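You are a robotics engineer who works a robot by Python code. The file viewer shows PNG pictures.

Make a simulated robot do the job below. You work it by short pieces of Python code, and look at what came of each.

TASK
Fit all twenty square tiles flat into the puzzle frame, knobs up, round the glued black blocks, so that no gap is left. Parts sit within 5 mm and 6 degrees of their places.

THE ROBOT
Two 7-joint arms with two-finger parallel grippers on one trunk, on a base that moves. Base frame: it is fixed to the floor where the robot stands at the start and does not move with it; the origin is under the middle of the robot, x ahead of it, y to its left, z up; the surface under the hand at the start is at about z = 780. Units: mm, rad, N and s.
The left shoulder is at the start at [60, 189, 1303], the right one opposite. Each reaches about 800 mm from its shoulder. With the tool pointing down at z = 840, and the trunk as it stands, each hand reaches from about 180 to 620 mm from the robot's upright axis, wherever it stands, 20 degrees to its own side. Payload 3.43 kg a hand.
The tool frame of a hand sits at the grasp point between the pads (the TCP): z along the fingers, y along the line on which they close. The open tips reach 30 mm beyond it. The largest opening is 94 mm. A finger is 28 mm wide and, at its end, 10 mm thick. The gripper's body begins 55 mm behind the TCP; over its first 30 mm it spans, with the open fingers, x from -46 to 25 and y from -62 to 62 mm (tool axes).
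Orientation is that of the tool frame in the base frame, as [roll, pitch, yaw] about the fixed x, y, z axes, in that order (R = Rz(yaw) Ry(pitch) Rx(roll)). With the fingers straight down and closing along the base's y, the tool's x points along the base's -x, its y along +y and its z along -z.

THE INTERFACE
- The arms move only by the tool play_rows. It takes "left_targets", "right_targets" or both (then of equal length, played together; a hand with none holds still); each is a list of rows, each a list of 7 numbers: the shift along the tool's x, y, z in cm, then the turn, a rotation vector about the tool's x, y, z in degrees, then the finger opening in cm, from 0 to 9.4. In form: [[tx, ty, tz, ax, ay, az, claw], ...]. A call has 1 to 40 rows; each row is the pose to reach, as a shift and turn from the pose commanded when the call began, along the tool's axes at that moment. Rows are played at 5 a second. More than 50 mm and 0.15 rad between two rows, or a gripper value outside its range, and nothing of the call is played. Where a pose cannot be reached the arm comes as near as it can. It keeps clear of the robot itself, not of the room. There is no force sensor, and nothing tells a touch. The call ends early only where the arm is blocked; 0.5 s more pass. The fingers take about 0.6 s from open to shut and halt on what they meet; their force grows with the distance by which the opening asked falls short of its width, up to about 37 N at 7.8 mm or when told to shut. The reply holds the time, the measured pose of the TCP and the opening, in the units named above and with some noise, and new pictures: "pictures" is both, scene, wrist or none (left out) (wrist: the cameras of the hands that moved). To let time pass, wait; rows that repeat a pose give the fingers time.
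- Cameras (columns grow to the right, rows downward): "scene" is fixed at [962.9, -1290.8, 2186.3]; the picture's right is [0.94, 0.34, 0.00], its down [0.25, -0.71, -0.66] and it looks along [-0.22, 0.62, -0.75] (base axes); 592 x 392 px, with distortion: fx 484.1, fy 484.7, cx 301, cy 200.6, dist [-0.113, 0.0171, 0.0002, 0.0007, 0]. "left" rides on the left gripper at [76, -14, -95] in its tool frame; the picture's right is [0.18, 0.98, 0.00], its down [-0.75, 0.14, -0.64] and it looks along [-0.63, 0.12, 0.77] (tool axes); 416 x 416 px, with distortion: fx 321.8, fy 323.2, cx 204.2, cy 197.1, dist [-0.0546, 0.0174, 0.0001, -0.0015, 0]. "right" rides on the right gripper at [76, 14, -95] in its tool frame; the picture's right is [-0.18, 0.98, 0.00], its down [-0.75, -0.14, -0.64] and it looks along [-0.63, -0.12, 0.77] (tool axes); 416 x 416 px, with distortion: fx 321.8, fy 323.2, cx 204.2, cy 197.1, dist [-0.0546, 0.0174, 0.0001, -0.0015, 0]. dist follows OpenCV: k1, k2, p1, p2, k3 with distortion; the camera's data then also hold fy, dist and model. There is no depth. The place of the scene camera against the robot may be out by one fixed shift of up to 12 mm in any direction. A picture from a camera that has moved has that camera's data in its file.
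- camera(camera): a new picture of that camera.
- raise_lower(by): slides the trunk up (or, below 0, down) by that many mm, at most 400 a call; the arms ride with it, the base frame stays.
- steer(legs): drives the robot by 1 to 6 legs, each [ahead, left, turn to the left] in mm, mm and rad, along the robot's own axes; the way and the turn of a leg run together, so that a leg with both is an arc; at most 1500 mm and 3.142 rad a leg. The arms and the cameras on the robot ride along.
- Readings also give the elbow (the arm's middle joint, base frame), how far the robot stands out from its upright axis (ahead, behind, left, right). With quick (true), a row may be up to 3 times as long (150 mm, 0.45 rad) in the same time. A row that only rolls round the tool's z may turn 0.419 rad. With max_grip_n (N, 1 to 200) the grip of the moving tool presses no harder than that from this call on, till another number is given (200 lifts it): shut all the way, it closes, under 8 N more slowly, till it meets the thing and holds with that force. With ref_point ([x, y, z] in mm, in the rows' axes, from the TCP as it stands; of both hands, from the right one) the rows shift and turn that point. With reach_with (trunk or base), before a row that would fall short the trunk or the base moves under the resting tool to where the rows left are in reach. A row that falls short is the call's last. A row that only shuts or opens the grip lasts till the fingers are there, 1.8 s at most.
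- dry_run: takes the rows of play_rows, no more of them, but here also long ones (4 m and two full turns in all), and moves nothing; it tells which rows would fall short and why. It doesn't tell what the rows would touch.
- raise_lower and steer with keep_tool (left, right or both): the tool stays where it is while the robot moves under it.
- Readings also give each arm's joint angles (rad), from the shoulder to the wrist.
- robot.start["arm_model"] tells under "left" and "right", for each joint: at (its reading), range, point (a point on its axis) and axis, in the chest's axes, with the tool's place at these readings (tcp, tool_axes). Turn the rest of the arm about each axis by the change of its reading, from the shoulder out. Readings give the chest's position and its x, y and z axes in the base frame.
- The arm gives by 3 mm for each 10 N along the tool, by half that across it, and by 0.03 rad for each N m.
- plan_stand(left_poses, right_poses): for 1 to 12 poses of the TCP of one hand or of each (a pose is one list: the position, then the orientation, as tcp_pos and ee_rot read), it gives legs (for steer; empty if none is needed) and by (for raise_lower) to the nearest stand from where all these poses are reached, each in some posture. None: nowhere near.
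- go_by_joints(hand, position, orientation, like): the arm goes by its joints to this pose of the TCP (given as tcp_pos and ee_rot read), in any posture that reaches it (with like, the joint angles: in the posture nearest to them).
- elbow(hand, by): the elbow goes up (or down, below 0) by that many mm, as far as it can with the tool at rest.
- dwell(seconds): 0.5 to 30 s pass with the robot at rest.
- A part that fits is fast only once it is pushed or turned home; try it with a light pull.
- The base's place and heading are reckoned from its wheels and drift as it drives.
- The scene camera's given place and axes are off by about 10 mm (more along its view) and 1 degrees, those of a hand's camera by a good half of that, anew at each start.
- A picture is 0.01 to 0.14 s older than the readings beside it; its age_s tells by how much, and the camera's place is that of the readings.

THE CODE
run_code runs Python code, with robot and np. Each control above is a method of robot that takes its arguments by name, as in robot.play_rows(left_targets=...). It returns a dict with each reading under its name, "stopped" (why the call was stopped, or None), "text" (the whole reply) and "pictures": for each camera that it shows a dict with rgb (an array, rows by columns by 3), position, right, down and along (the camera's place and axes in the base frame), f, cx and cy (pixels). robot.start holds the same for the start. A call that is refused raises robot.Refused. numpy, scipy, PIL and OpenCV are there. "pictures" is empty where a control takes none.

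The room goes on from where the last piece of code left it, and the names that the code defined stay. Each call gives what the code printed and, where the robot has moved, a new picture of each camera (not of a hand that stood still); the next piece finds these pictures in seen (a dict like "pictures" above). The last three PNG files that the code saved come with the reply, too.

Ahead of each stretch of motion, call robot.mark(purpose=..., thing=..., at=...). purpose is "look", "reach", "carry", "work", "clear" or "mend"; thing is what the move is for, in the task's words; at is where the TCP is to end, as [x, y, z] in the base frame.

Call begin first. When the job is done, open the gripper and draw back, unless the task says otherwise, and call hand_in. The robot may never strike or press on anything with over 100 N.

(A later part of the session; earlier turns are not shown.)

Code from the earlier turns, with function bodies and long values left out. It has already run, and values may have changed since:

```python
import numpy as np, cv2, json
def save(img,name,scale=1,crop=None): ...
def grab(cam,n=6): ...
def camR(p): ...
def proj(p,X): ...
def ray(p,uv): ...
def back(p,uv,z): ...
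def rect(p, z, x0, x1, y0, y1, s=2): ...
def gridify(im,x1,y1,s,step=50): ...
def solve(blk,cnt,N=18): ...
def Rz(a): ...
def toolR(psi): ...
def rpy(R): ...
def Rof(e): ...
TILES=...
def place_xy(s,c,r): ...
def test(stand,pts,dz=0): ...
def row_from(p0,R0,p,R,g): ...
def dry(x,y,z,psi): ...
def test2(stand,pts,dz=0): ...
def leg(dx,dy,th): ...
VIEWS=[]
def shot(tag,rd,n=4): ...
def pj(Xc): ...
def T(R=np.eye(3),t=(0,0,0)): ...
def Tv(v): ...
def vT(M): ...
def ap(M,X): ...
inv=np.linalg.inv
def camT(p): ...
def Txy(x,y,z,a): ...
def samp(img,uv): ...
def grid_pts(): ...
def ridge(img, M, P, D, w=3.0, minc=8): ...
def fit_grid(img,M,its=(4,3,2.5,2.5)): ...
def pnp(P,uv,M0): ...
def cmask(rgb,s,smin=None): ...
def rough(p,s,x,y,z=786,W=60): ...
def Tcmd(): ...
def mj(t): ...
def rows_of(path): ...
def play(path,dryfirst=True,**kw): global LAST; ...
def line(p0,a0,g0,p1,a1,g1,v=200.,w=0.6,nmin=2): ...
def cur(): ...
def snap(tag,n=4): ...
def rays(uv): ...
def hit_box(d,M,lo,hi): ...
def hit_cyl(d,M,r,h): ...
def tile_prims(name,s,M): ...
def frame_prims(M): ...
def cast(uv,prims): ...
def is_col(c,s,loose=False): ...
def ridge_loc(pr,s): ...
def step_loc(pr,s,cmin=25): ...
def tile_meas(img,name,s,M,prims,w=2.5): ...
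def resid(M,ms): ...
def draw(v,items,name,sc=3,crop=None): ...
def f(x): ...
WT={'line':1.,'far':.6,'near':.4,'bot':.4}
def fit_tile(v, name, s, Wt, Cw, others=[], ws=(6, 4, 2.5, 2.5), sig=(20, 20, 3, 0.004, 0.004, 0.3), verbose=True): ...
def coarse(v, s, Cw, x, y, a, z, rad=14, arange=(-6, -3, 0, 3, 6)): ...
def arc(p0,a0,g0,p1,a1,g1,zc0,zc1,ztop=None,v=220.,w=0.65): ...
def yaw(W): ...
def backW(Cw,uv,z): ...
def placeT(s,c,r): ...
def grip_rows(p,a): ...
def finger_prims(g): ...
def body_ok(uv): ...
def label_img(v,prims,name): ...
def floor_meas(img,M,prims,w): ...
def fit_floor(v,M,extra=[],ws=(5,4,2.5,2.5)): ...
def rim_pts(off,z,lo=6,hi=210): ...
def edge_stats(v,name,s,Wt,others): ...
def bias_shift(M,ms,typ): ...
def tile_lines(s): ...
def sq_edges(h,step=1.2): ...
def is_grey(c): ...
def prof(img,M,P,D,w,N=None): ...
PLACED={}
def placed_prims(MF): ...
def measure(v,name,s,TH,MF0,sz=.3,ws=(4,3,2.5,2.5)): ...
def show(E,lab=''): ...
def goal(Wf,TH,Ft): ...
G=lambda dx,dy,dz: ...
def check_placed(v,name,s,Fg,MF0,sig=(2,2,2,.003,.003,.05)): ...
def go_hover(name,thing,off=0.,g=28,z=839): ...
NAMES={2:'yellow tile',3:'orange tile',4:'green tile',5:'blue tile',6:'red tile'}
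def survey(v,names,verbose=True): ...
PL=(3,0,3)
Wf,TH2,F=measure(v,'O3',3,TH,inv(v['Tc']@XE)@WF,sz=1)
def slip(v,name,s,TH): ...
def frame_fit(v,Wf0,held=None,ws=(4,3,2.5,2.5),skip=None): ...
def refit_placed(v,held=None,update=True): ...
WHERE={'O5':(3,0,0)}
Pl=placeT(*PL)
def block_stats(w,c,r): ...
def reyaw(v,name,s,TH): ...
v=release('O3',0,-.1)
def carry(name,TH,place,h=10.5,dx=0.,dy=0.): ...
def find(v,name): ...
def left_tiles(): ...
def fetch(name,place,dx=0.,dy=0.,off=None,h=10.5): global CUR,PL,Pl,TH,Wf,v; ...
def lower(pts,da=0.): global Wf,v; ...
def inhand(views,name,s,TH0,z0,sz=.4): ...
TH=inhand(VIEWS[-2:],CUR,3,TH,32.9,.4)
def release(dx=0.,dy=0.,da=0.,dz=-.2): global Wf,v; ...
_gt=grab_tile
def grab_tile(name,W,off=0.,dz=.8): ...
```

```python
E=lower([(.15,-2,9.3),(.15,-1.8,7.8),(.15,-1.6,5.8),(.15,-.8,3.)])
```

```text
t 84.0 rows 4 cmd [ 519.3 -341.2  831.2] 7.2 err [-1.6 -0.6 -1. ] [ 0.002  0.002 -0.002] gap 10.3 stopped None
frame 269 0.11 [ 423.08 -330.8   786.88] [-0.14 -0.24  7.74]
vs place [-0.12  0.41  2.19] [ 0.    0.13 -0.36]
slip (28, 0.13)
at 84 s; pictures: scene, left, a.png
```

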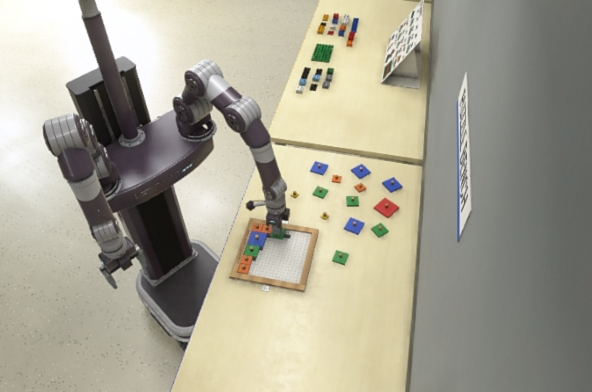

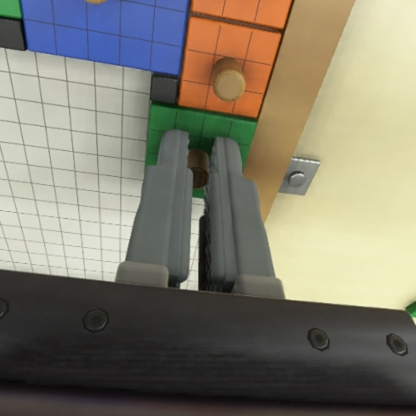

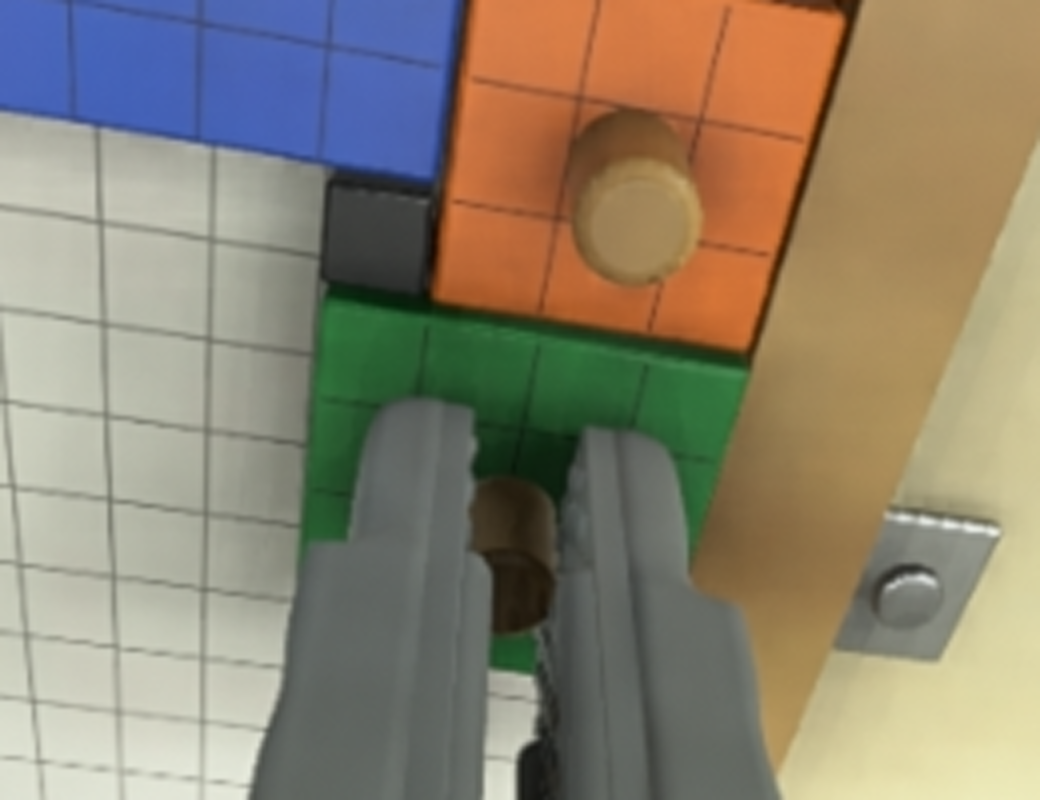

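```python
release(-.1,.2,-.2); save(v['rgb'],'b.png',2.5,(0,0,416,300))
fetch('B4',(5,4,5),1.5,-1.3)
```

```text
t 86.3 rows 6 cmd [ 519.4 -341.4  834.9] 7.4 err [-0.5  1.8 -0.1] [0.004 0.008 0.003] gap 24.4 stopped None
frame 284 0.12 [ 422.32 -329.91  786.57] [-0.29 -0.4   7.34]
free fit vs place [0.67 0.72 0.04] [-0.23 -0.02 -0.04]
  laid O3 (3, 0, 3) [0.42 0.15] 0.16 n 23 21 rms 0.08 d 140 
  laid B5 (5, 3, 0) [-0.23 -0.04] -0.2 n 35 41 rms 0.08 d 137 
  laid G5 (4, 0, 6) [0.69 0.72] -0.04 n 14 43 rms 0.12 d 157 
t 89.8 rows 12 cmd [558.3  27.7 838.4] -3.2 err [1.1 0.7 0.9] [ 0.001 -0.003  0.003] gap 27.9 stopped None
coarse [ 5.5482e+02  2.6740e+01 -6.0000e-02  6.9000e-01]
B4 [557.22  26.7  785.17] [-0.25  0.   -3.69] {'line': (160, 0.12), 'far': (78, 0.18), 'near': (28, 0.2), 'bot': (47, 0.21)}
t 91.6 rows 6 cmd [557.2  26.7 819.6] -3.7 err [ 0.9 -0.9  1.7] [-0.     0.002 -0.002] gap 10.6 stopped None
in hand [ 1.04 -0.05 33.28] [-0.09 -0.23] yaw 0.14 z0 33.0 [('line', 86, 0.11), ('far', 76, 0.17), ('bot', 47, 0.23)]
t 95.8 rows 17 cmd [ 524.6 -396.4  838.5] 7.4 err [ 0.5 -0.1  0.2] [ 0.004  0.003 -0.006] gap 10.6 stopped None
frame 318 0.12 [ 421.4  -330.72  786.97] [-0.34 -0.15  7.75]
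in hand [ 1.04 -0.05 33.25] [-0.09 -0.21] yaw 0.14 z0 33.0 [('line', 86, 0.12), ('far', 76, 0.17), ('bot', 47, 0.21), ('line', 86, 0.09)]
  laid O5 (3, 0, 0) [-0.21  0.1 ] 0.47 n 5 12 rms 0.05 d 155 
  laid O3 (3, 0, 3) [0.4  0.25] 0.14 n 16 21 rms 0.07 d 160 
  laid B5 (5, 3, 0) [-0.28  0.03] -0.21 n 55 54 rms 0.07 d 140 
  laid G6 (4, 8, 0) [0.86 0.55] 0.73 n 7 17 rms 0.08 d 139 
  laid G5 (4, 0, 6) [0.68 0.77] -0.1 n 52 53 rms 0.09 d 174 
vs place [ 2.36 -1.14  9.56] [ 0.24 -0.06 -0.19]
at 96 s; pictures: scene, left, b.png, a.png
```

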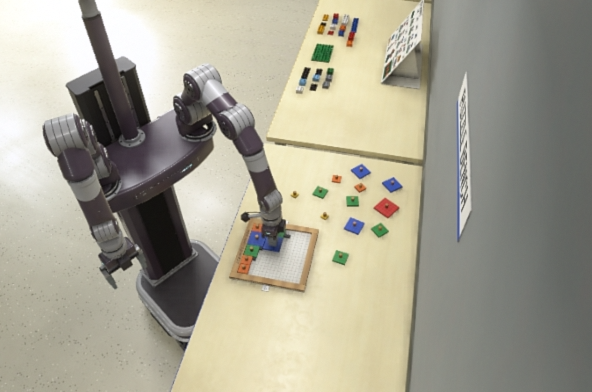

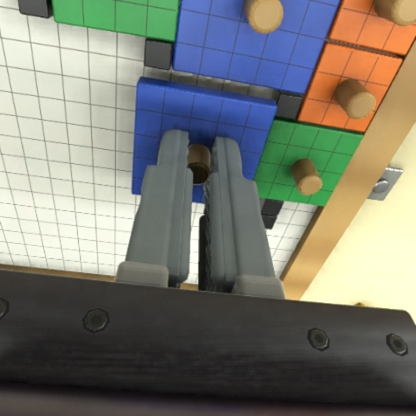

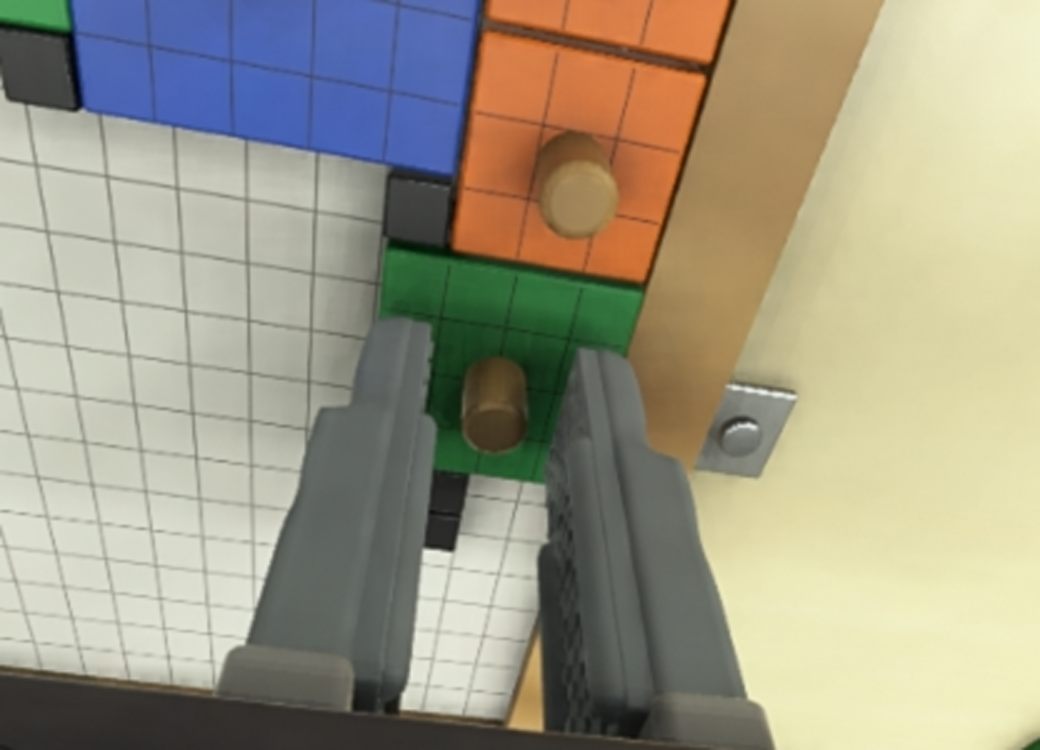

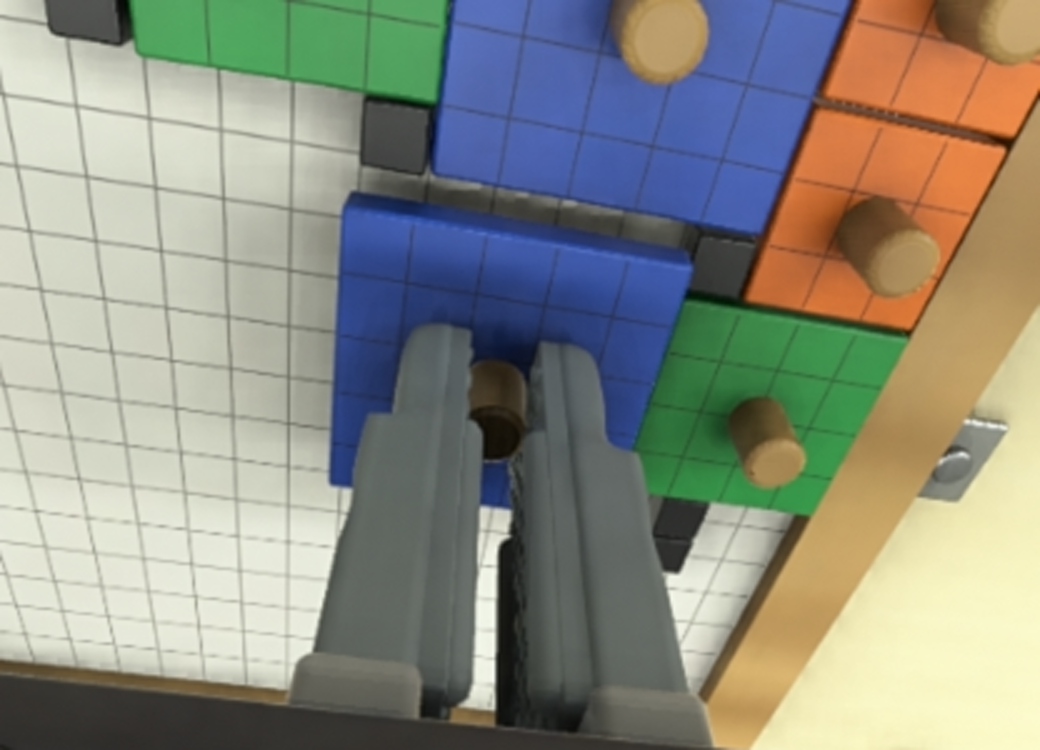

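```python
E=lower([(1.9,-1.1,7.5),(1.4,-.9,4.8),(-.1,.2,2.)])
```

```text
t 96.8 rows 3 cmd [ 522.  -395.5  830.9] 7.6 err [-0.9  1.8 -0.9] [ 0.001  0.001 -0.   ] gap 10.6 stopped None
frame 269 0.12 [ 422.61 -330.78  787.98] [-0.17 -0.12  7.57]
vs place [-1.06  0.73  1.26] [ 0.07 -0.09  0.18]
slip (86, 0.09)
at 97 s; pictures: scene, left, a.png
```

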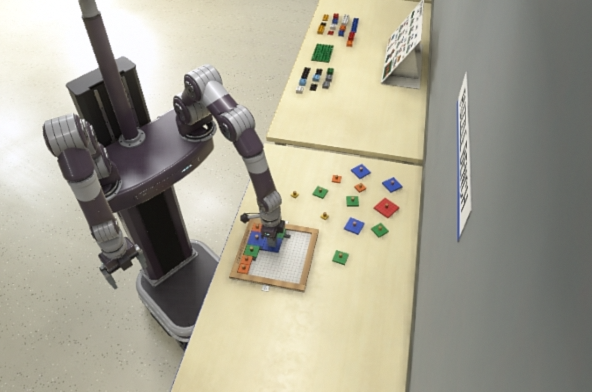

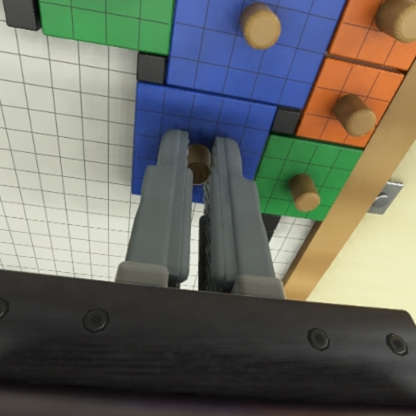

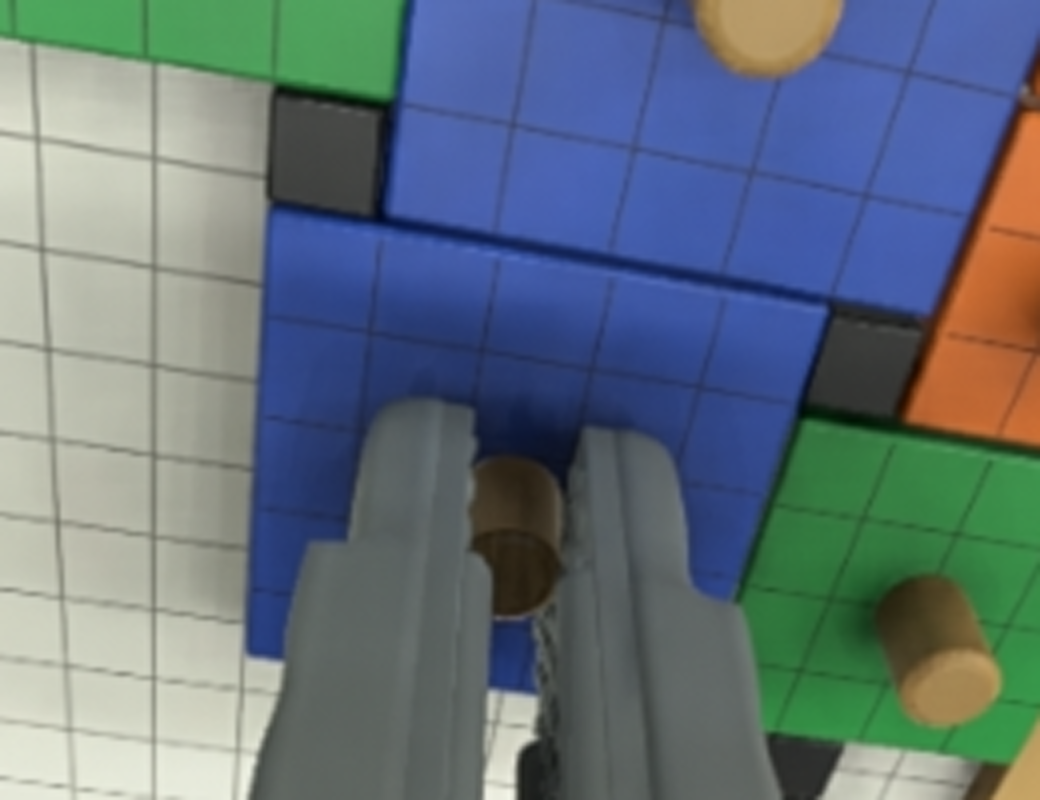

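```python
release(-.6,.5,.1,dz=-.1); save(v['rgb'],'b.png',2.5,(0,0,416,300))
fetch('G4',(4,9,4),2.,-1.3)
```

```text
t 98.5 rows 6 cmd [ 522.4 -395.6  835.6] 7.5 err [-0.4 -1.3 -0.6] [ 0.     0.003 -0.001] gap 24.4 stopped None
frame 317 0.12 [ 421.64 -329.68  787.19] [-0.04 -0.25  7.54]
free fit vs place [-0.63  0.58  0.01] [-0.12  0.24  0.27]
  laid O5 (3, 0, 0) [-0.24  0.08] 0.31 n 5 12 rms 0.05 d 152 
  laid O3 (3, 0, 3) [0.31 0.2 ] 0.16 n 16 21 rms 0.07 d 158 
  laid B5 (5, 3, 0) [-0.37 -0.02] -0.13 n 61 56 rms 0.08 d 137 
  laid G6 (4, 8, 0) [0.84 0.55] 0.75 n 15 19 rms 0.09 d 137 
  laid G5 (4, 0, 6) [0.62 0.76] -0.03 n 40 43 rms 0.08 d 173 
  laid B4 (5, 4, 5) [-0.6   0.59] 0.28 n 42 61 rms 0.1 d 155 
t 101.7 rows 11 cmd [605.4 -96.3 838.4] -7.9 err [-0.7 -1.3 -0.9] [0.001 0.006 0.002] gap 27.1 stopped None
coarse [ 6.0338e+02 -9.6330e+01 -1.9000e-01  7.2000e-01]
G4 [604.4  -95.74 788.31] [ 0.   -0.25 -8.31] {'line': (88, 0.12), 'far': (57, 0.13), 'near': (22, 0.15), 'bot': (37, 0.22)}
numpy/_core/_methods.py:222: RuntimeWarning: Degrees of freedom <= 0 for slice
  ret = _var(a, axis=axis, dtype=dtype, out=out, ddof=ddof,
numpy/_core/_methods.py:180: RuntimeWarning: invalid value encountered in divide
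  arrmean = um.true_divide(arrmean, div, out=arrmean,
numpy/_core/_methods.py:214: RuntimeWarning: invalid value encountered in scalar divide
  ret = ret.dtype.type(ret / rcount)
t 103.6 rows 6 cmd [604.4 -95.7 821.5] -8.3 err [-0.2 -0.2 -0.3] [ 0.003  0.004 -0.003] gap 10.7 stopped None
in hand [ 1.35 -0.16 33.88] [ 0.19 -0.17] yaw 0.09 z0 33.0 [('line', 31, 0.13), ('far', 35, 0.12), ('bot', 37, 0.19)]
t 107.8 rows 16 cmd [ 514.6 -452.1  839.1] 7.5 err [-0.8 -0.2  0.6] [ 0.006 -0.001 -0.005] gap 10.7 stopped None
frame 287 0.12 [ 422.4  -330.91  786.31] [-0.31 -0.05  7.77]
in hand [ 1.34 -0.16 33.89] [ 0.26 -0.19] yaw 0.14 z0 33.0 [('line', 31, 0.12), ('far', 35, 0.13), ('bot', 37, 0.19), ('line', 31, 0.09)]
  laid O3 (3, 0, 3) [0.24 0.02] 0.54 n 9 6 rms 0.05 d 197 
  laid B5 (5, 3, 0) [-0.35 -0.04] -0.19 n 82 94 rms 0.07 d 162 
  laid G6 (4, 8, 0) [0.86 0.52] 0.76 n 57 48 rms 0.08 d 143 
  laid O6 (3, 12, 0) [-0.26  0.47] -0.09 n 11 11 rms 0.07 d 140 
  laid O4 (3, 15, 0) [0.31 1.01] 0.19 n 6 10 rms 0.07 d 149 
  laid G5 (4, 0, 6) [0.59 0.65] -0.08 n 45 49 rms 0.09 d 210 (not used)
  laid B4 (5, 4, 5) [-0.58  0.53] 0.27 n 72 80 rms 0.11 d 180 
vs place [ 1.63 -0.77 10.1 ] [ 0.57 -0.13 -0.17]
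at 108 s; pictures: scene, left, b.png, a.png
```

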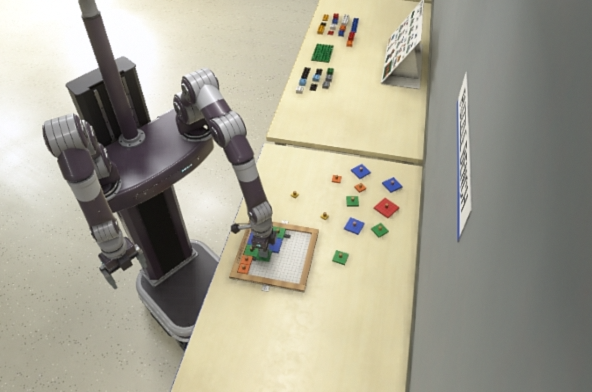

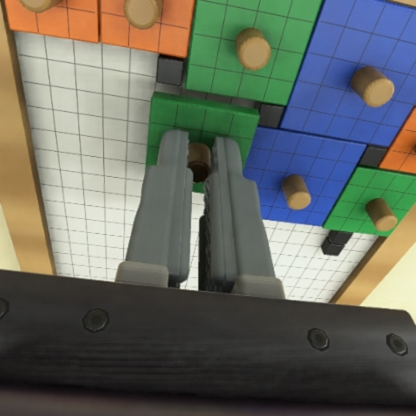

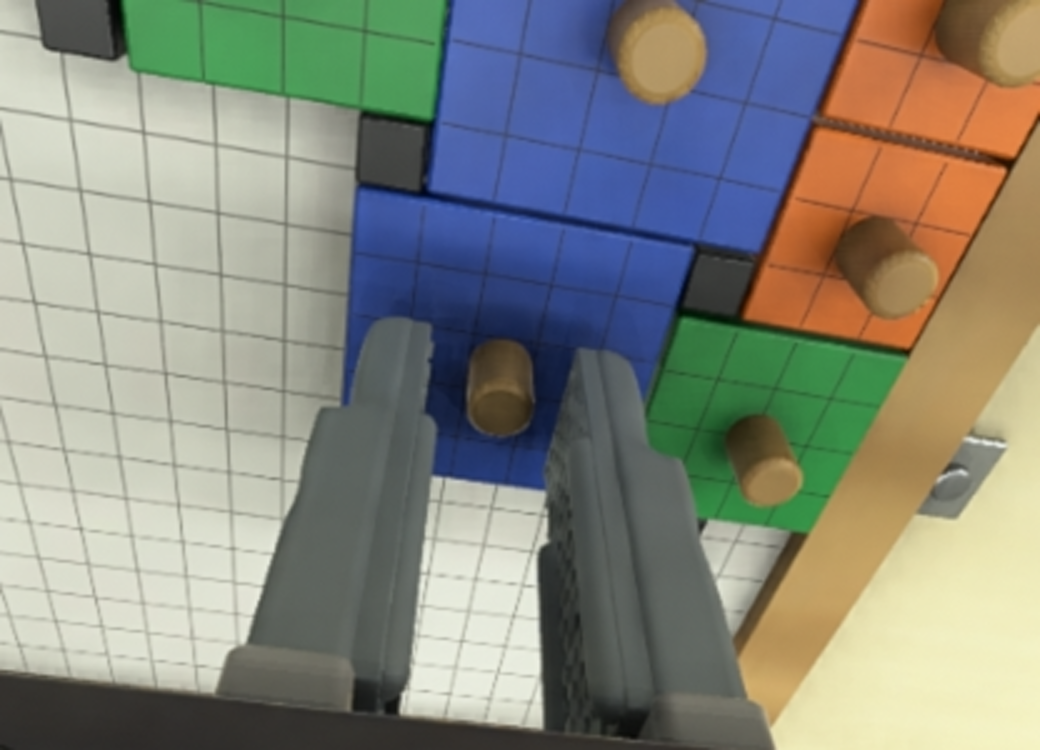

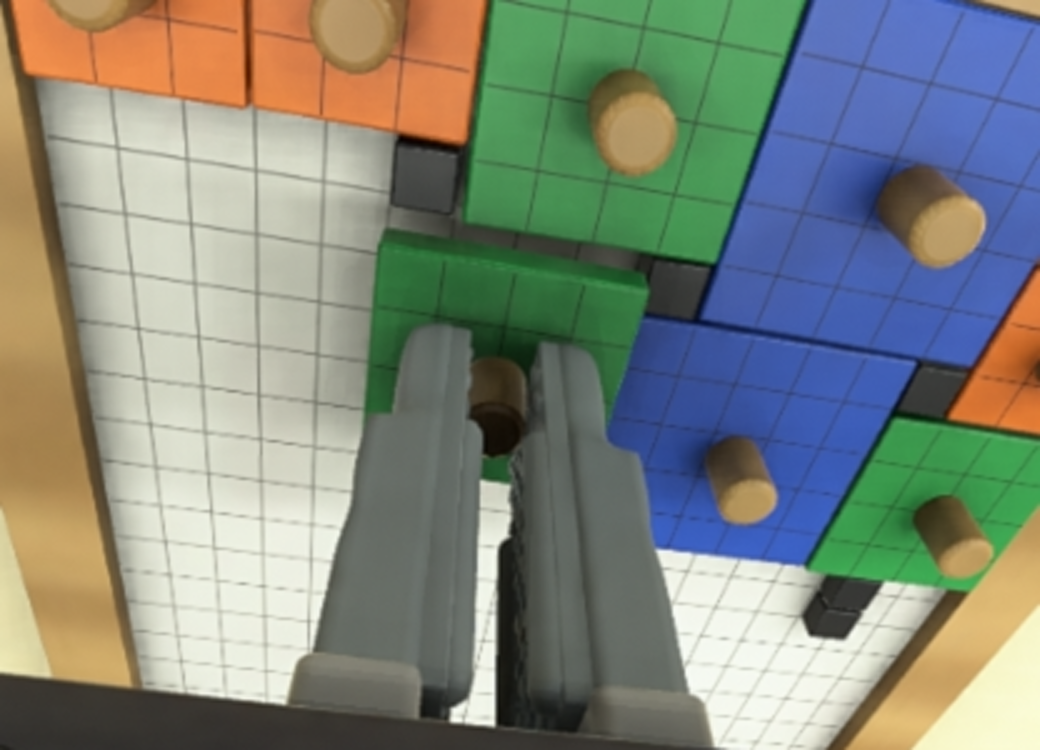

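```python
import warnings; warnings.filterwarnings('ignore')
E=lower([(1.7,-.8,8.2),(1.5,-.7,5.2),(-.1,.4,2.2)])
```

```text
t 108.8 rows 3 cmd [ 512.7 -451.2  831.2] 7.6 err [-1.  -1.5 -0.5] [0.006 0.001 0.   ] gap 10.7 stopped None
frame 256 0.12 [ 422.17 -329.23  787.08] [-0.36 -0.06  7.43]
vs place [ 0.69 -0.88  1.29] [ 0.62 -0.12  0.33]
slip (31, 0.09)
at 109 s; pictures: scene, left, a.png
```

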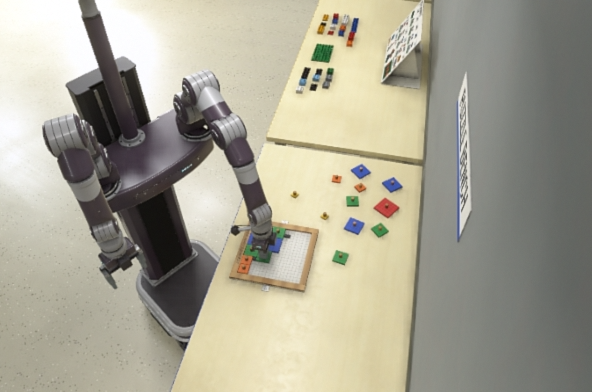

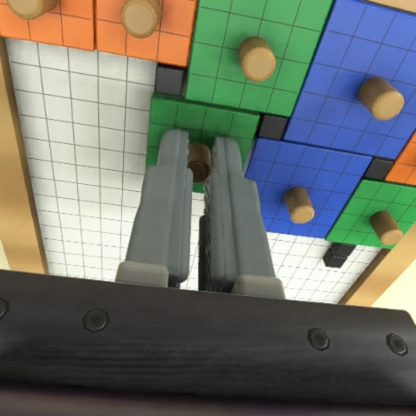

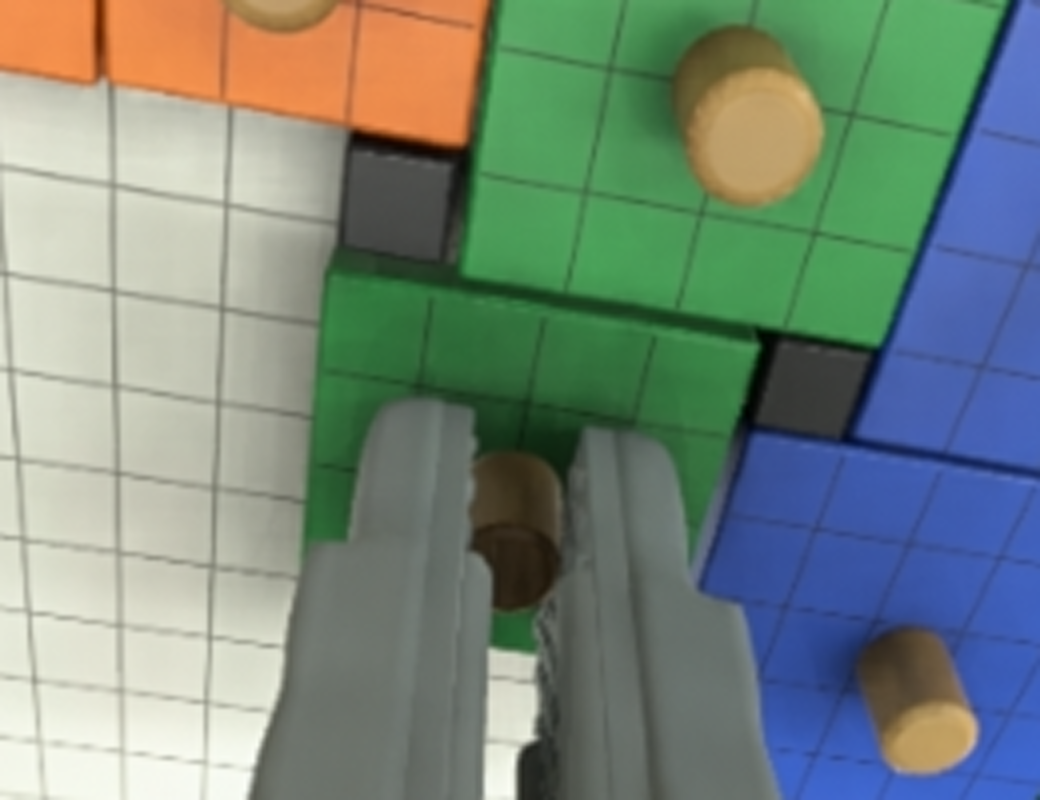

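```python
release(-.4,.6,0,dz=0)
```

```text
t 110.6 rows 6 cmd [ 511.5 -449.9  835.9] 7.3 err [ 0.  -0.4  0.2] [0.003 0.002 0.003] gap 23.7 stopped None
frame 260 0.12 [ 422.92 -329.84  786.72] [-0.12 -0.17  7.33]
free fit vs place [-0.55  0.85  0.38] [-0.14 -0.12  0.19]
  laid O3 (3, 0, 3) [0.31 0.14] 0.3 n 10 6 rms 0.08 d 194 
  laid B5 (5, 3, 0) [-0.37  0.06] -0.17 n 85 97 rms 0.08 d 159 
  laid G6 (4, 8, 0) [0.38 0.73] 0.21 n 61 52 rms 0.08 d 140 
  laid O6 (3, 12, 0) [-0.28  0.55] -0.1 n 11 10 rms 0.07 d 138 
  laid O4 (3, 15, 0) [0.25 1.06] 0.08 n 6 10 rms 0.07 d 147 
  laid G5 (4, 0, 6) [0.61 0.71] -0.11 n 47 50 rms 0.09 d 208 (not used)
  laid B4 (5, 4, 5) [-0.6  0.6] 0.25 n 49 59 rms 0.09 d 178 
  laid G4 (4, 9, 4) [-0.36  0.9 ] 0.25 n 27 40 rms 0.12 d 157
at 111 s; pictures: scene, left, a.png
```

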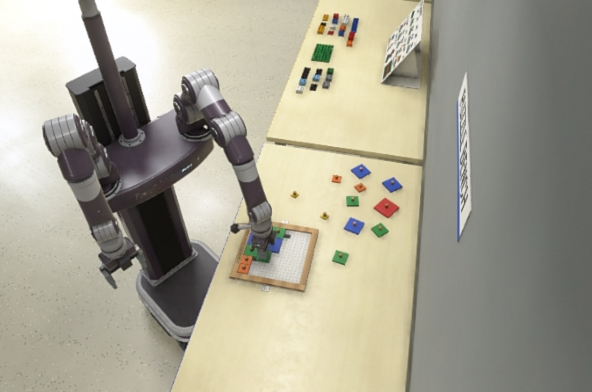

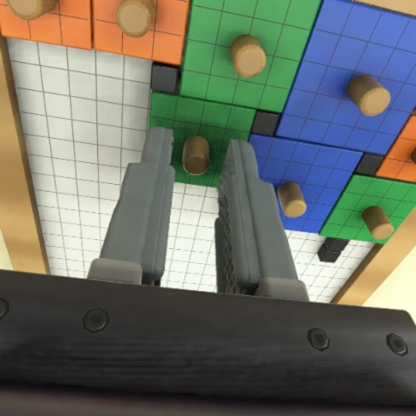

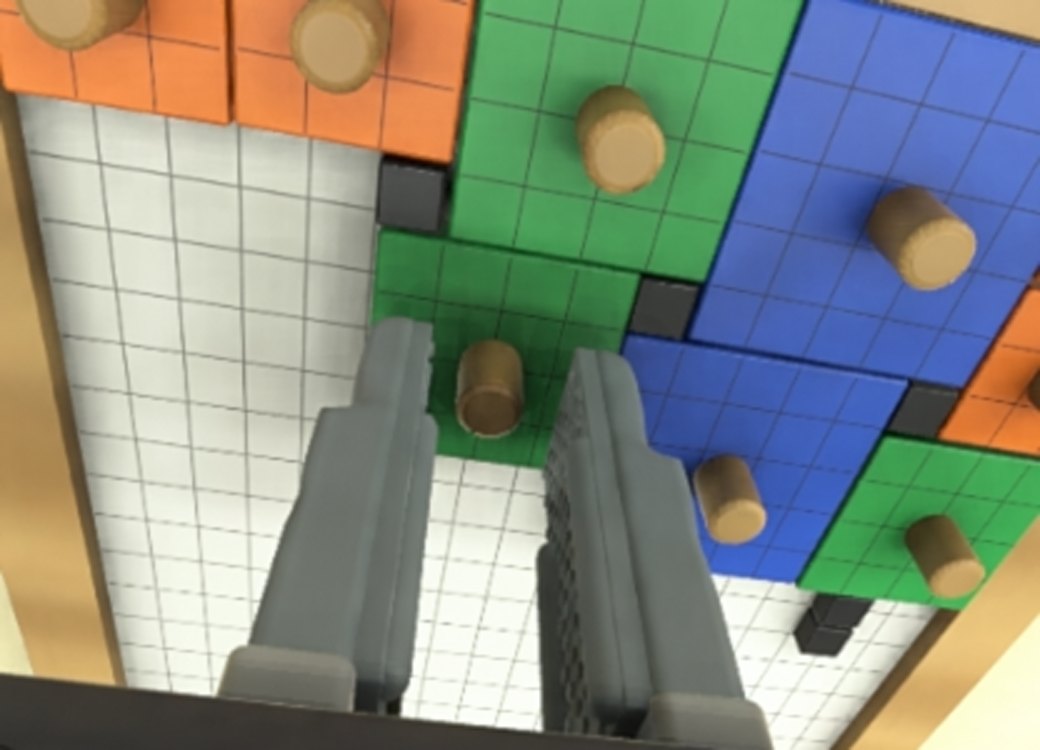

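```python
fetch('Y2',(2,0,10),1.8,0.)
save(VIEWS[-2]['rgb'],'b.png',8,(140,90,270,200)); save(v['rgb'],'c.png',8,(140,90,270,200))
```

```text
t 113.8 rows 11 cmd [ 517.4 -142.9  838.4] -18.6 err [ 0.5 -1.2  1.6] [-0.001  0.005 -0.005] gap 27.7 stopped None
coarse [ 5.1020e+02 -1.4035e+02 -2.7000e-01  6.6000e-01]
Y2 [ 512.97 -140.74  786.27] [-3.000e-02 -1.000e-02 -1.835e+01] {'line': (8, 0.07), 'far': (19, 0.11), 'near': (0, 0), 'bot': (16, 0.09)}
t 116.0 rows 6 cmd [ 517.7 -142.3  820.3] -18.3 err [-0.  -1.3 -0.1] [ 0.002  0.002 -0.002] gap 10.8 stopped None
in hand [ 4.35 -0.08 33.1 ] [-0.02 -0.  ] yaw 0.13 z0 33.0 [('line', 3, 0.09), ('far', 2, 0.32), ('bot', 15, 0.1)]
t 119.0 rows 12 cmd [ 560.9 -323.7  838.3] 7.4 err [-0.7 -0.2 -0.1] [ 0.002  0.002 -0.006] gap 10.8 stopped None
frame 185 0.11 [ 422.7  -329.98  786.28] [-0.06 -0.23  7.83]
in hand [ 4.35 -0.06 33.1 ] [-0.02 -0.  ] yaw 0.18 z0 33.0 [('line', 3, 0.06), ('far', 2, 0.34), ('bot', 15, 0.11), ('line', 3, 0.08)]
  laid G5 (4, 0, 6) [0.76 0.79] -0.08 n 63 56 rms 0.09 d 143 
  laid B4 (5, 4, 5) [-0.49  0.63] 0.25 n 44 52 rms 0.09 d 150 
vs place [ 1.52 -0.64 10.38] [ 0.04  0.22 -0.23]
at 119 s; pictures: scene, left, a.png, b.png, c.png
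```

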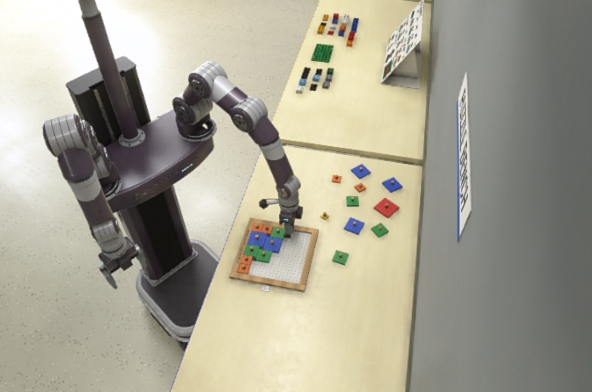

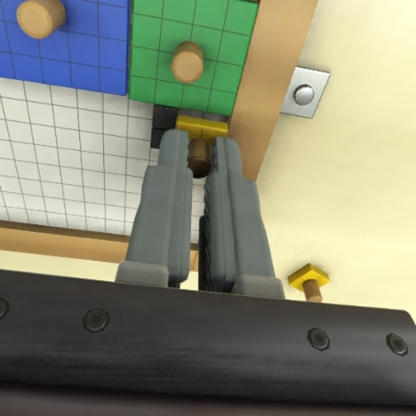

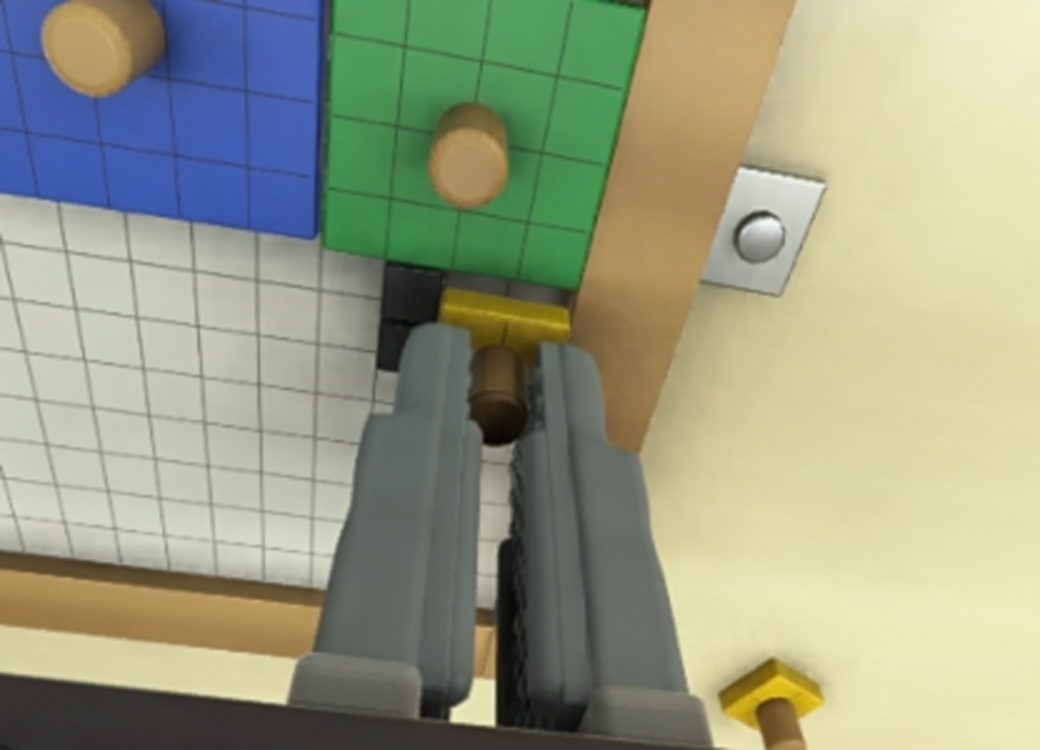

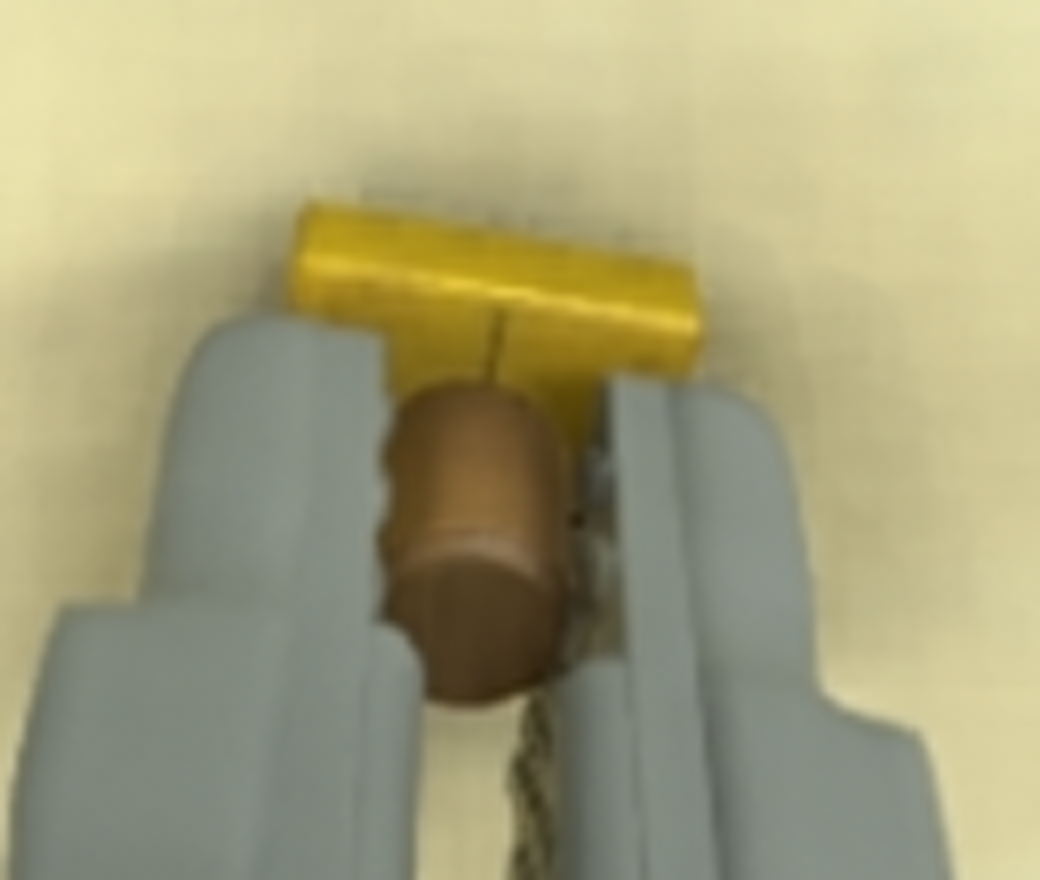

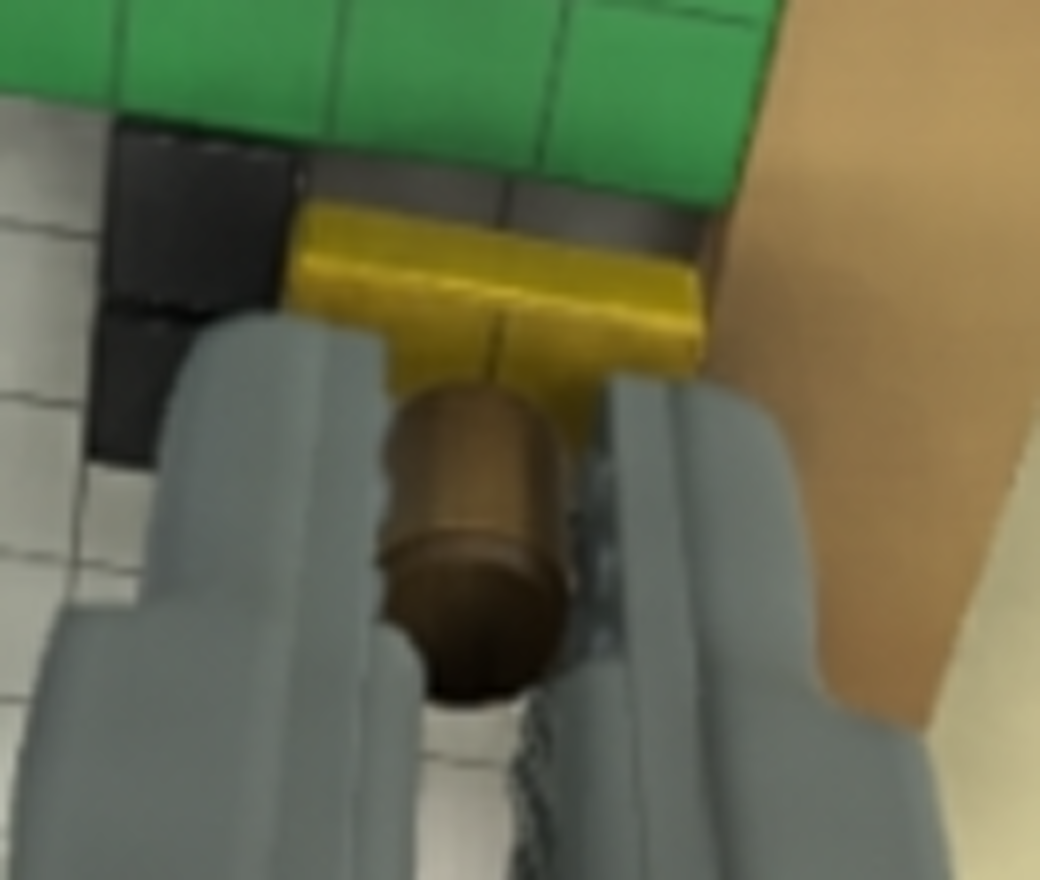

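```python
E=lower([(1.5,-.2,9.2),(1.5,-.2,7.8),(1.4,-.2,5.6),(.4,-.2,2.8)])
```

```text
t 120.1 rows 4 cmd [ 559.8 -323.4  830.7] 7.7 err [-0.7 -1.2 -1.1] [ 0.002  0.002 -0.   ] gap 10.8 stopped None
frame 173 0.11 [ 422.68 -330.34  786.22] [-0.18 -0.36  7.57]
vs place [0.54 0.75 2.52] [0.16 0.36 0.27]
slip (3, 0.1)
at 120 s; pictures: scene, left, a.png
```

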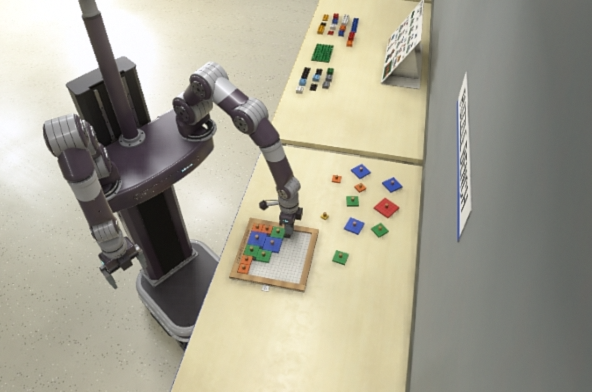

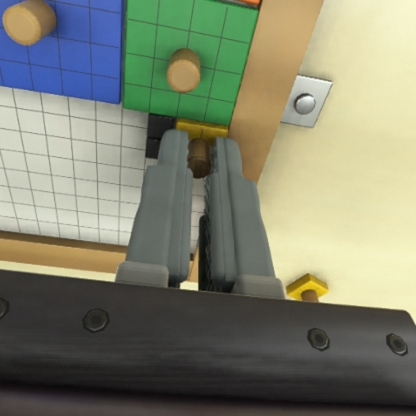

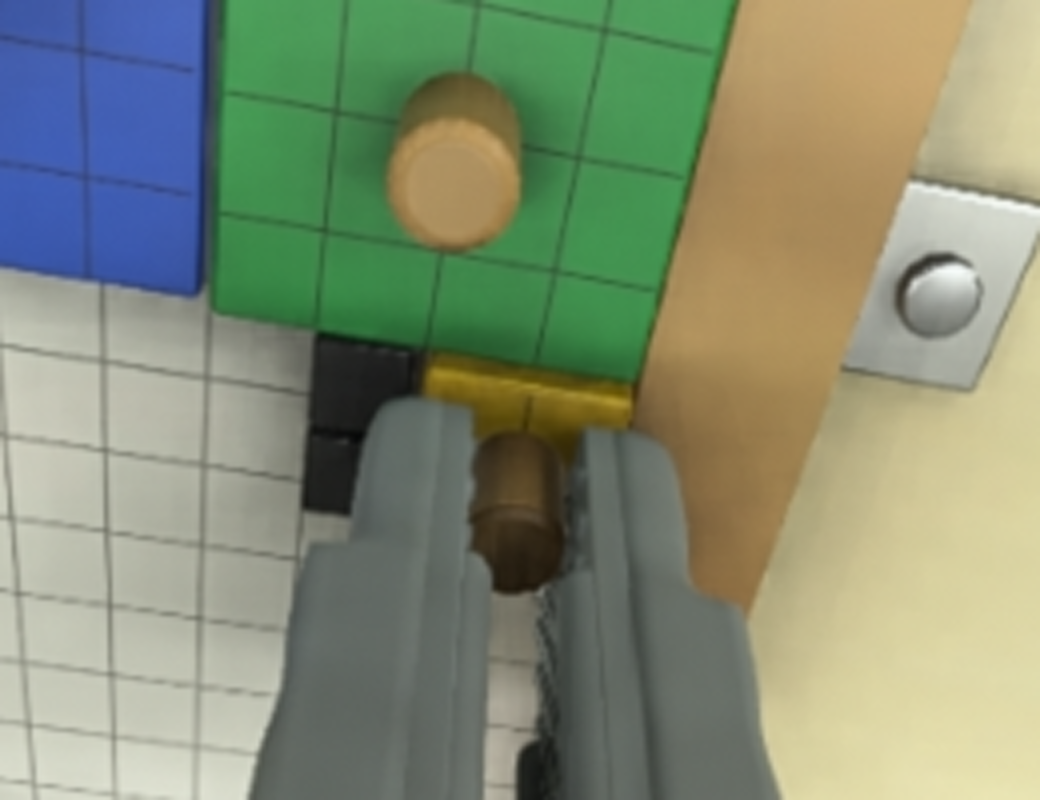

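```python
release(-.2,.3,0,dz=0); save(v['rgb'],'b.png',2.5,(0,0,416,300))
fetch('O2',(3,0,12),1.6,-1.3)
```

```text
t 122.2 rows 6 cmd [ 559.1 -323.9  834.2] 7.4 err [-0.6  0.7  0.9] [ 0.006  0.005 -0.005] gap 23.8 stopped None
frame 174 0.12 [ 421.8  -330.67  786.3 ] [-0.23 -0.33  7.8 ]
free fit vs place [ 0.33 -0.02  0.1 ] [ 0.18  0.07 -0.63]
  laid G5 (4, 0, 6) [0.8  0.75] -0.05 n 61 59 rms 0.09 d 139 
  laid B4 (5, 4, 5) [-0.45  0.62] 0.28 n 47 45 rms 0.09 d 147 
t 124.8 rows 11 cmd [643.1  -5.5 838.4] 7.7 err [ 0.2 -3.   1.3] [ 0.001  0.003 -0.003] gap 27.0 stopped None
coarse [ 6.3966e+02 -5.5400e+00  1.4000e-01  8.9000e-01]
O2 [641.8   -5.26 785.92] [ 0.02 -0.02  7.25] {'line': (37, 0.1), 'far': (45, 0.12), 'near': (23, 0.18), 'bot': (27, 0.15)}
t 126.8 rows 6 cmd [645.8  -4.8 820.1] 7.2 err [ 0.5 -0.2 -1.4] [ 0.     0.003 -0.002] gap 10.6 stopped None
in hand [ 3.85 -0.19 32.02] [0.05 0.02] yaw -0.22 z0 33.0 [('line', 10, 0.1), ('far', 15, 0.17), ('bot', 27, 0.07)]
t 130.2 rows 15 cmd [ 590.9 -326.9  837.2] 7.8 err [-1.   0.  -0.4] [ 0.001 -0.004  0.001] gap 10.6 stopped None
frame 178 0.1 [ 423.03 -329.47  787.72] [-0.04 -0.06  7.55]
in hand [ 3.84 -0.19 32.03] [0.07 0.01] yaw -0.15 z0 33.0 [('line', 10, 0.08), ('far', 15, 0.19), ('bot', 27, 0.08), ('line', 10, 0.09)]
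  laid G5 (4, 0, 6) [0.75 0.82] -0.09 n 23 22 rms 0.07 d 135 
  laid B4 (5, 4, 5) [-0.45  0.51] 0.49 n 0 8 rms 0.04 d 142 (not used)
vs place [ 0.93 -1.75  9.29] [0.12 0.07 0.07]
at 130 s; pictures: scene, left, b.png, a.png
```

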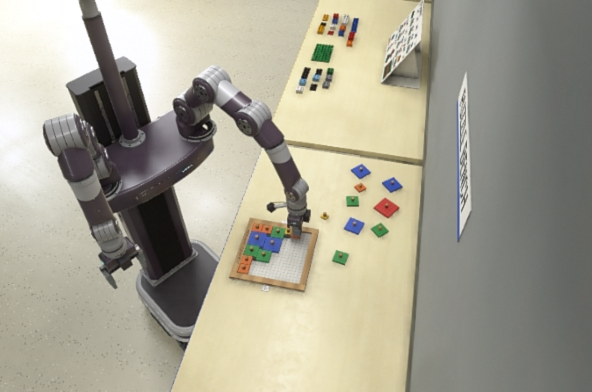

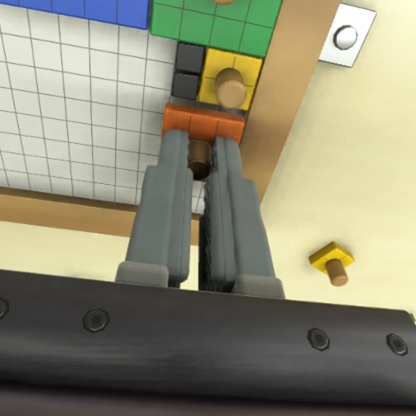

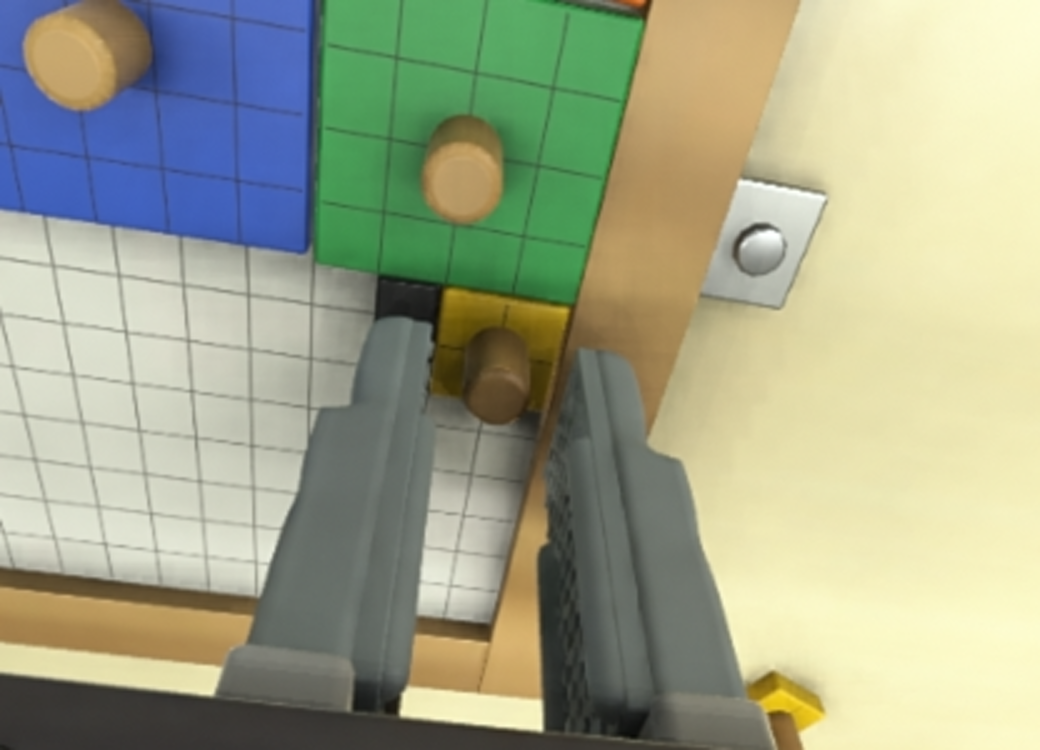

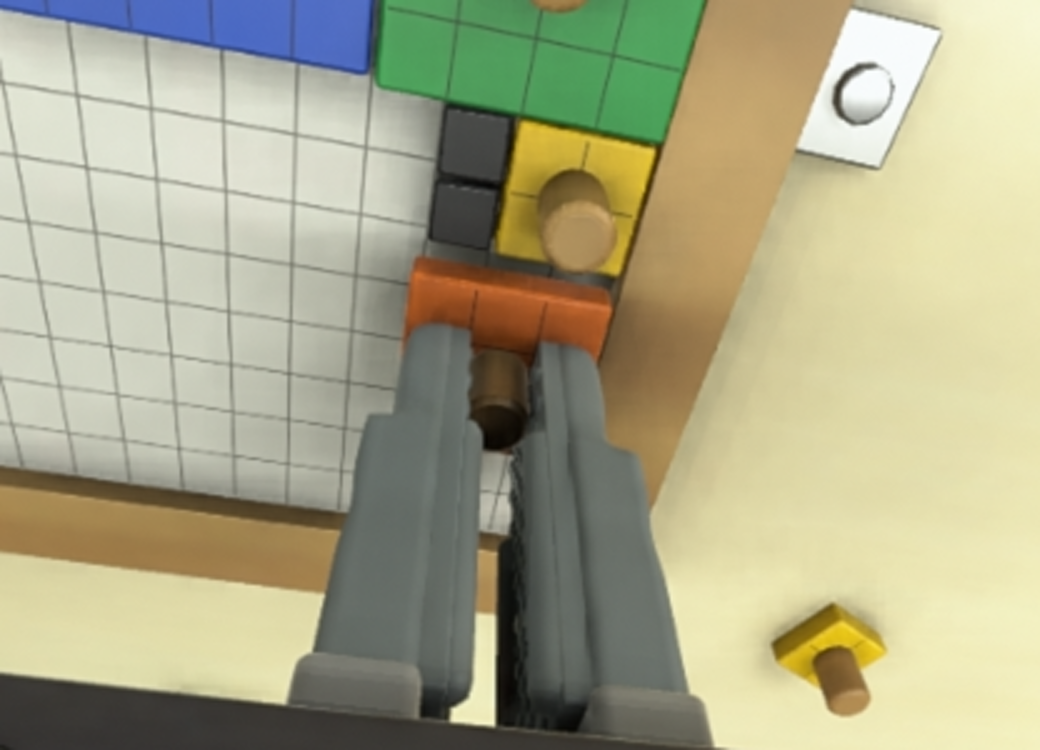

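```python
E=lower([(1.0,-1.6,7.5),(.9,-1.3,4.8),(-.6,0,2.)])
```

```text
t 131.1 rows 3 cmd [ 589.2 -325.4  829.9] 7.7 err [-0.4 -0.3 -0.6] [ 0.001 -0.002  0.002] gap 10.6 stopped None
frame 169 0.11 [ 421.39 -329.45  786.85] [-0.07 -0.12  7.49]
vs place [ 1.06 -0.06  2.67] [0.14 0.14 0.06]
slip (10, 0.1)
at 131 s; pictures: scene, left, a.png
```

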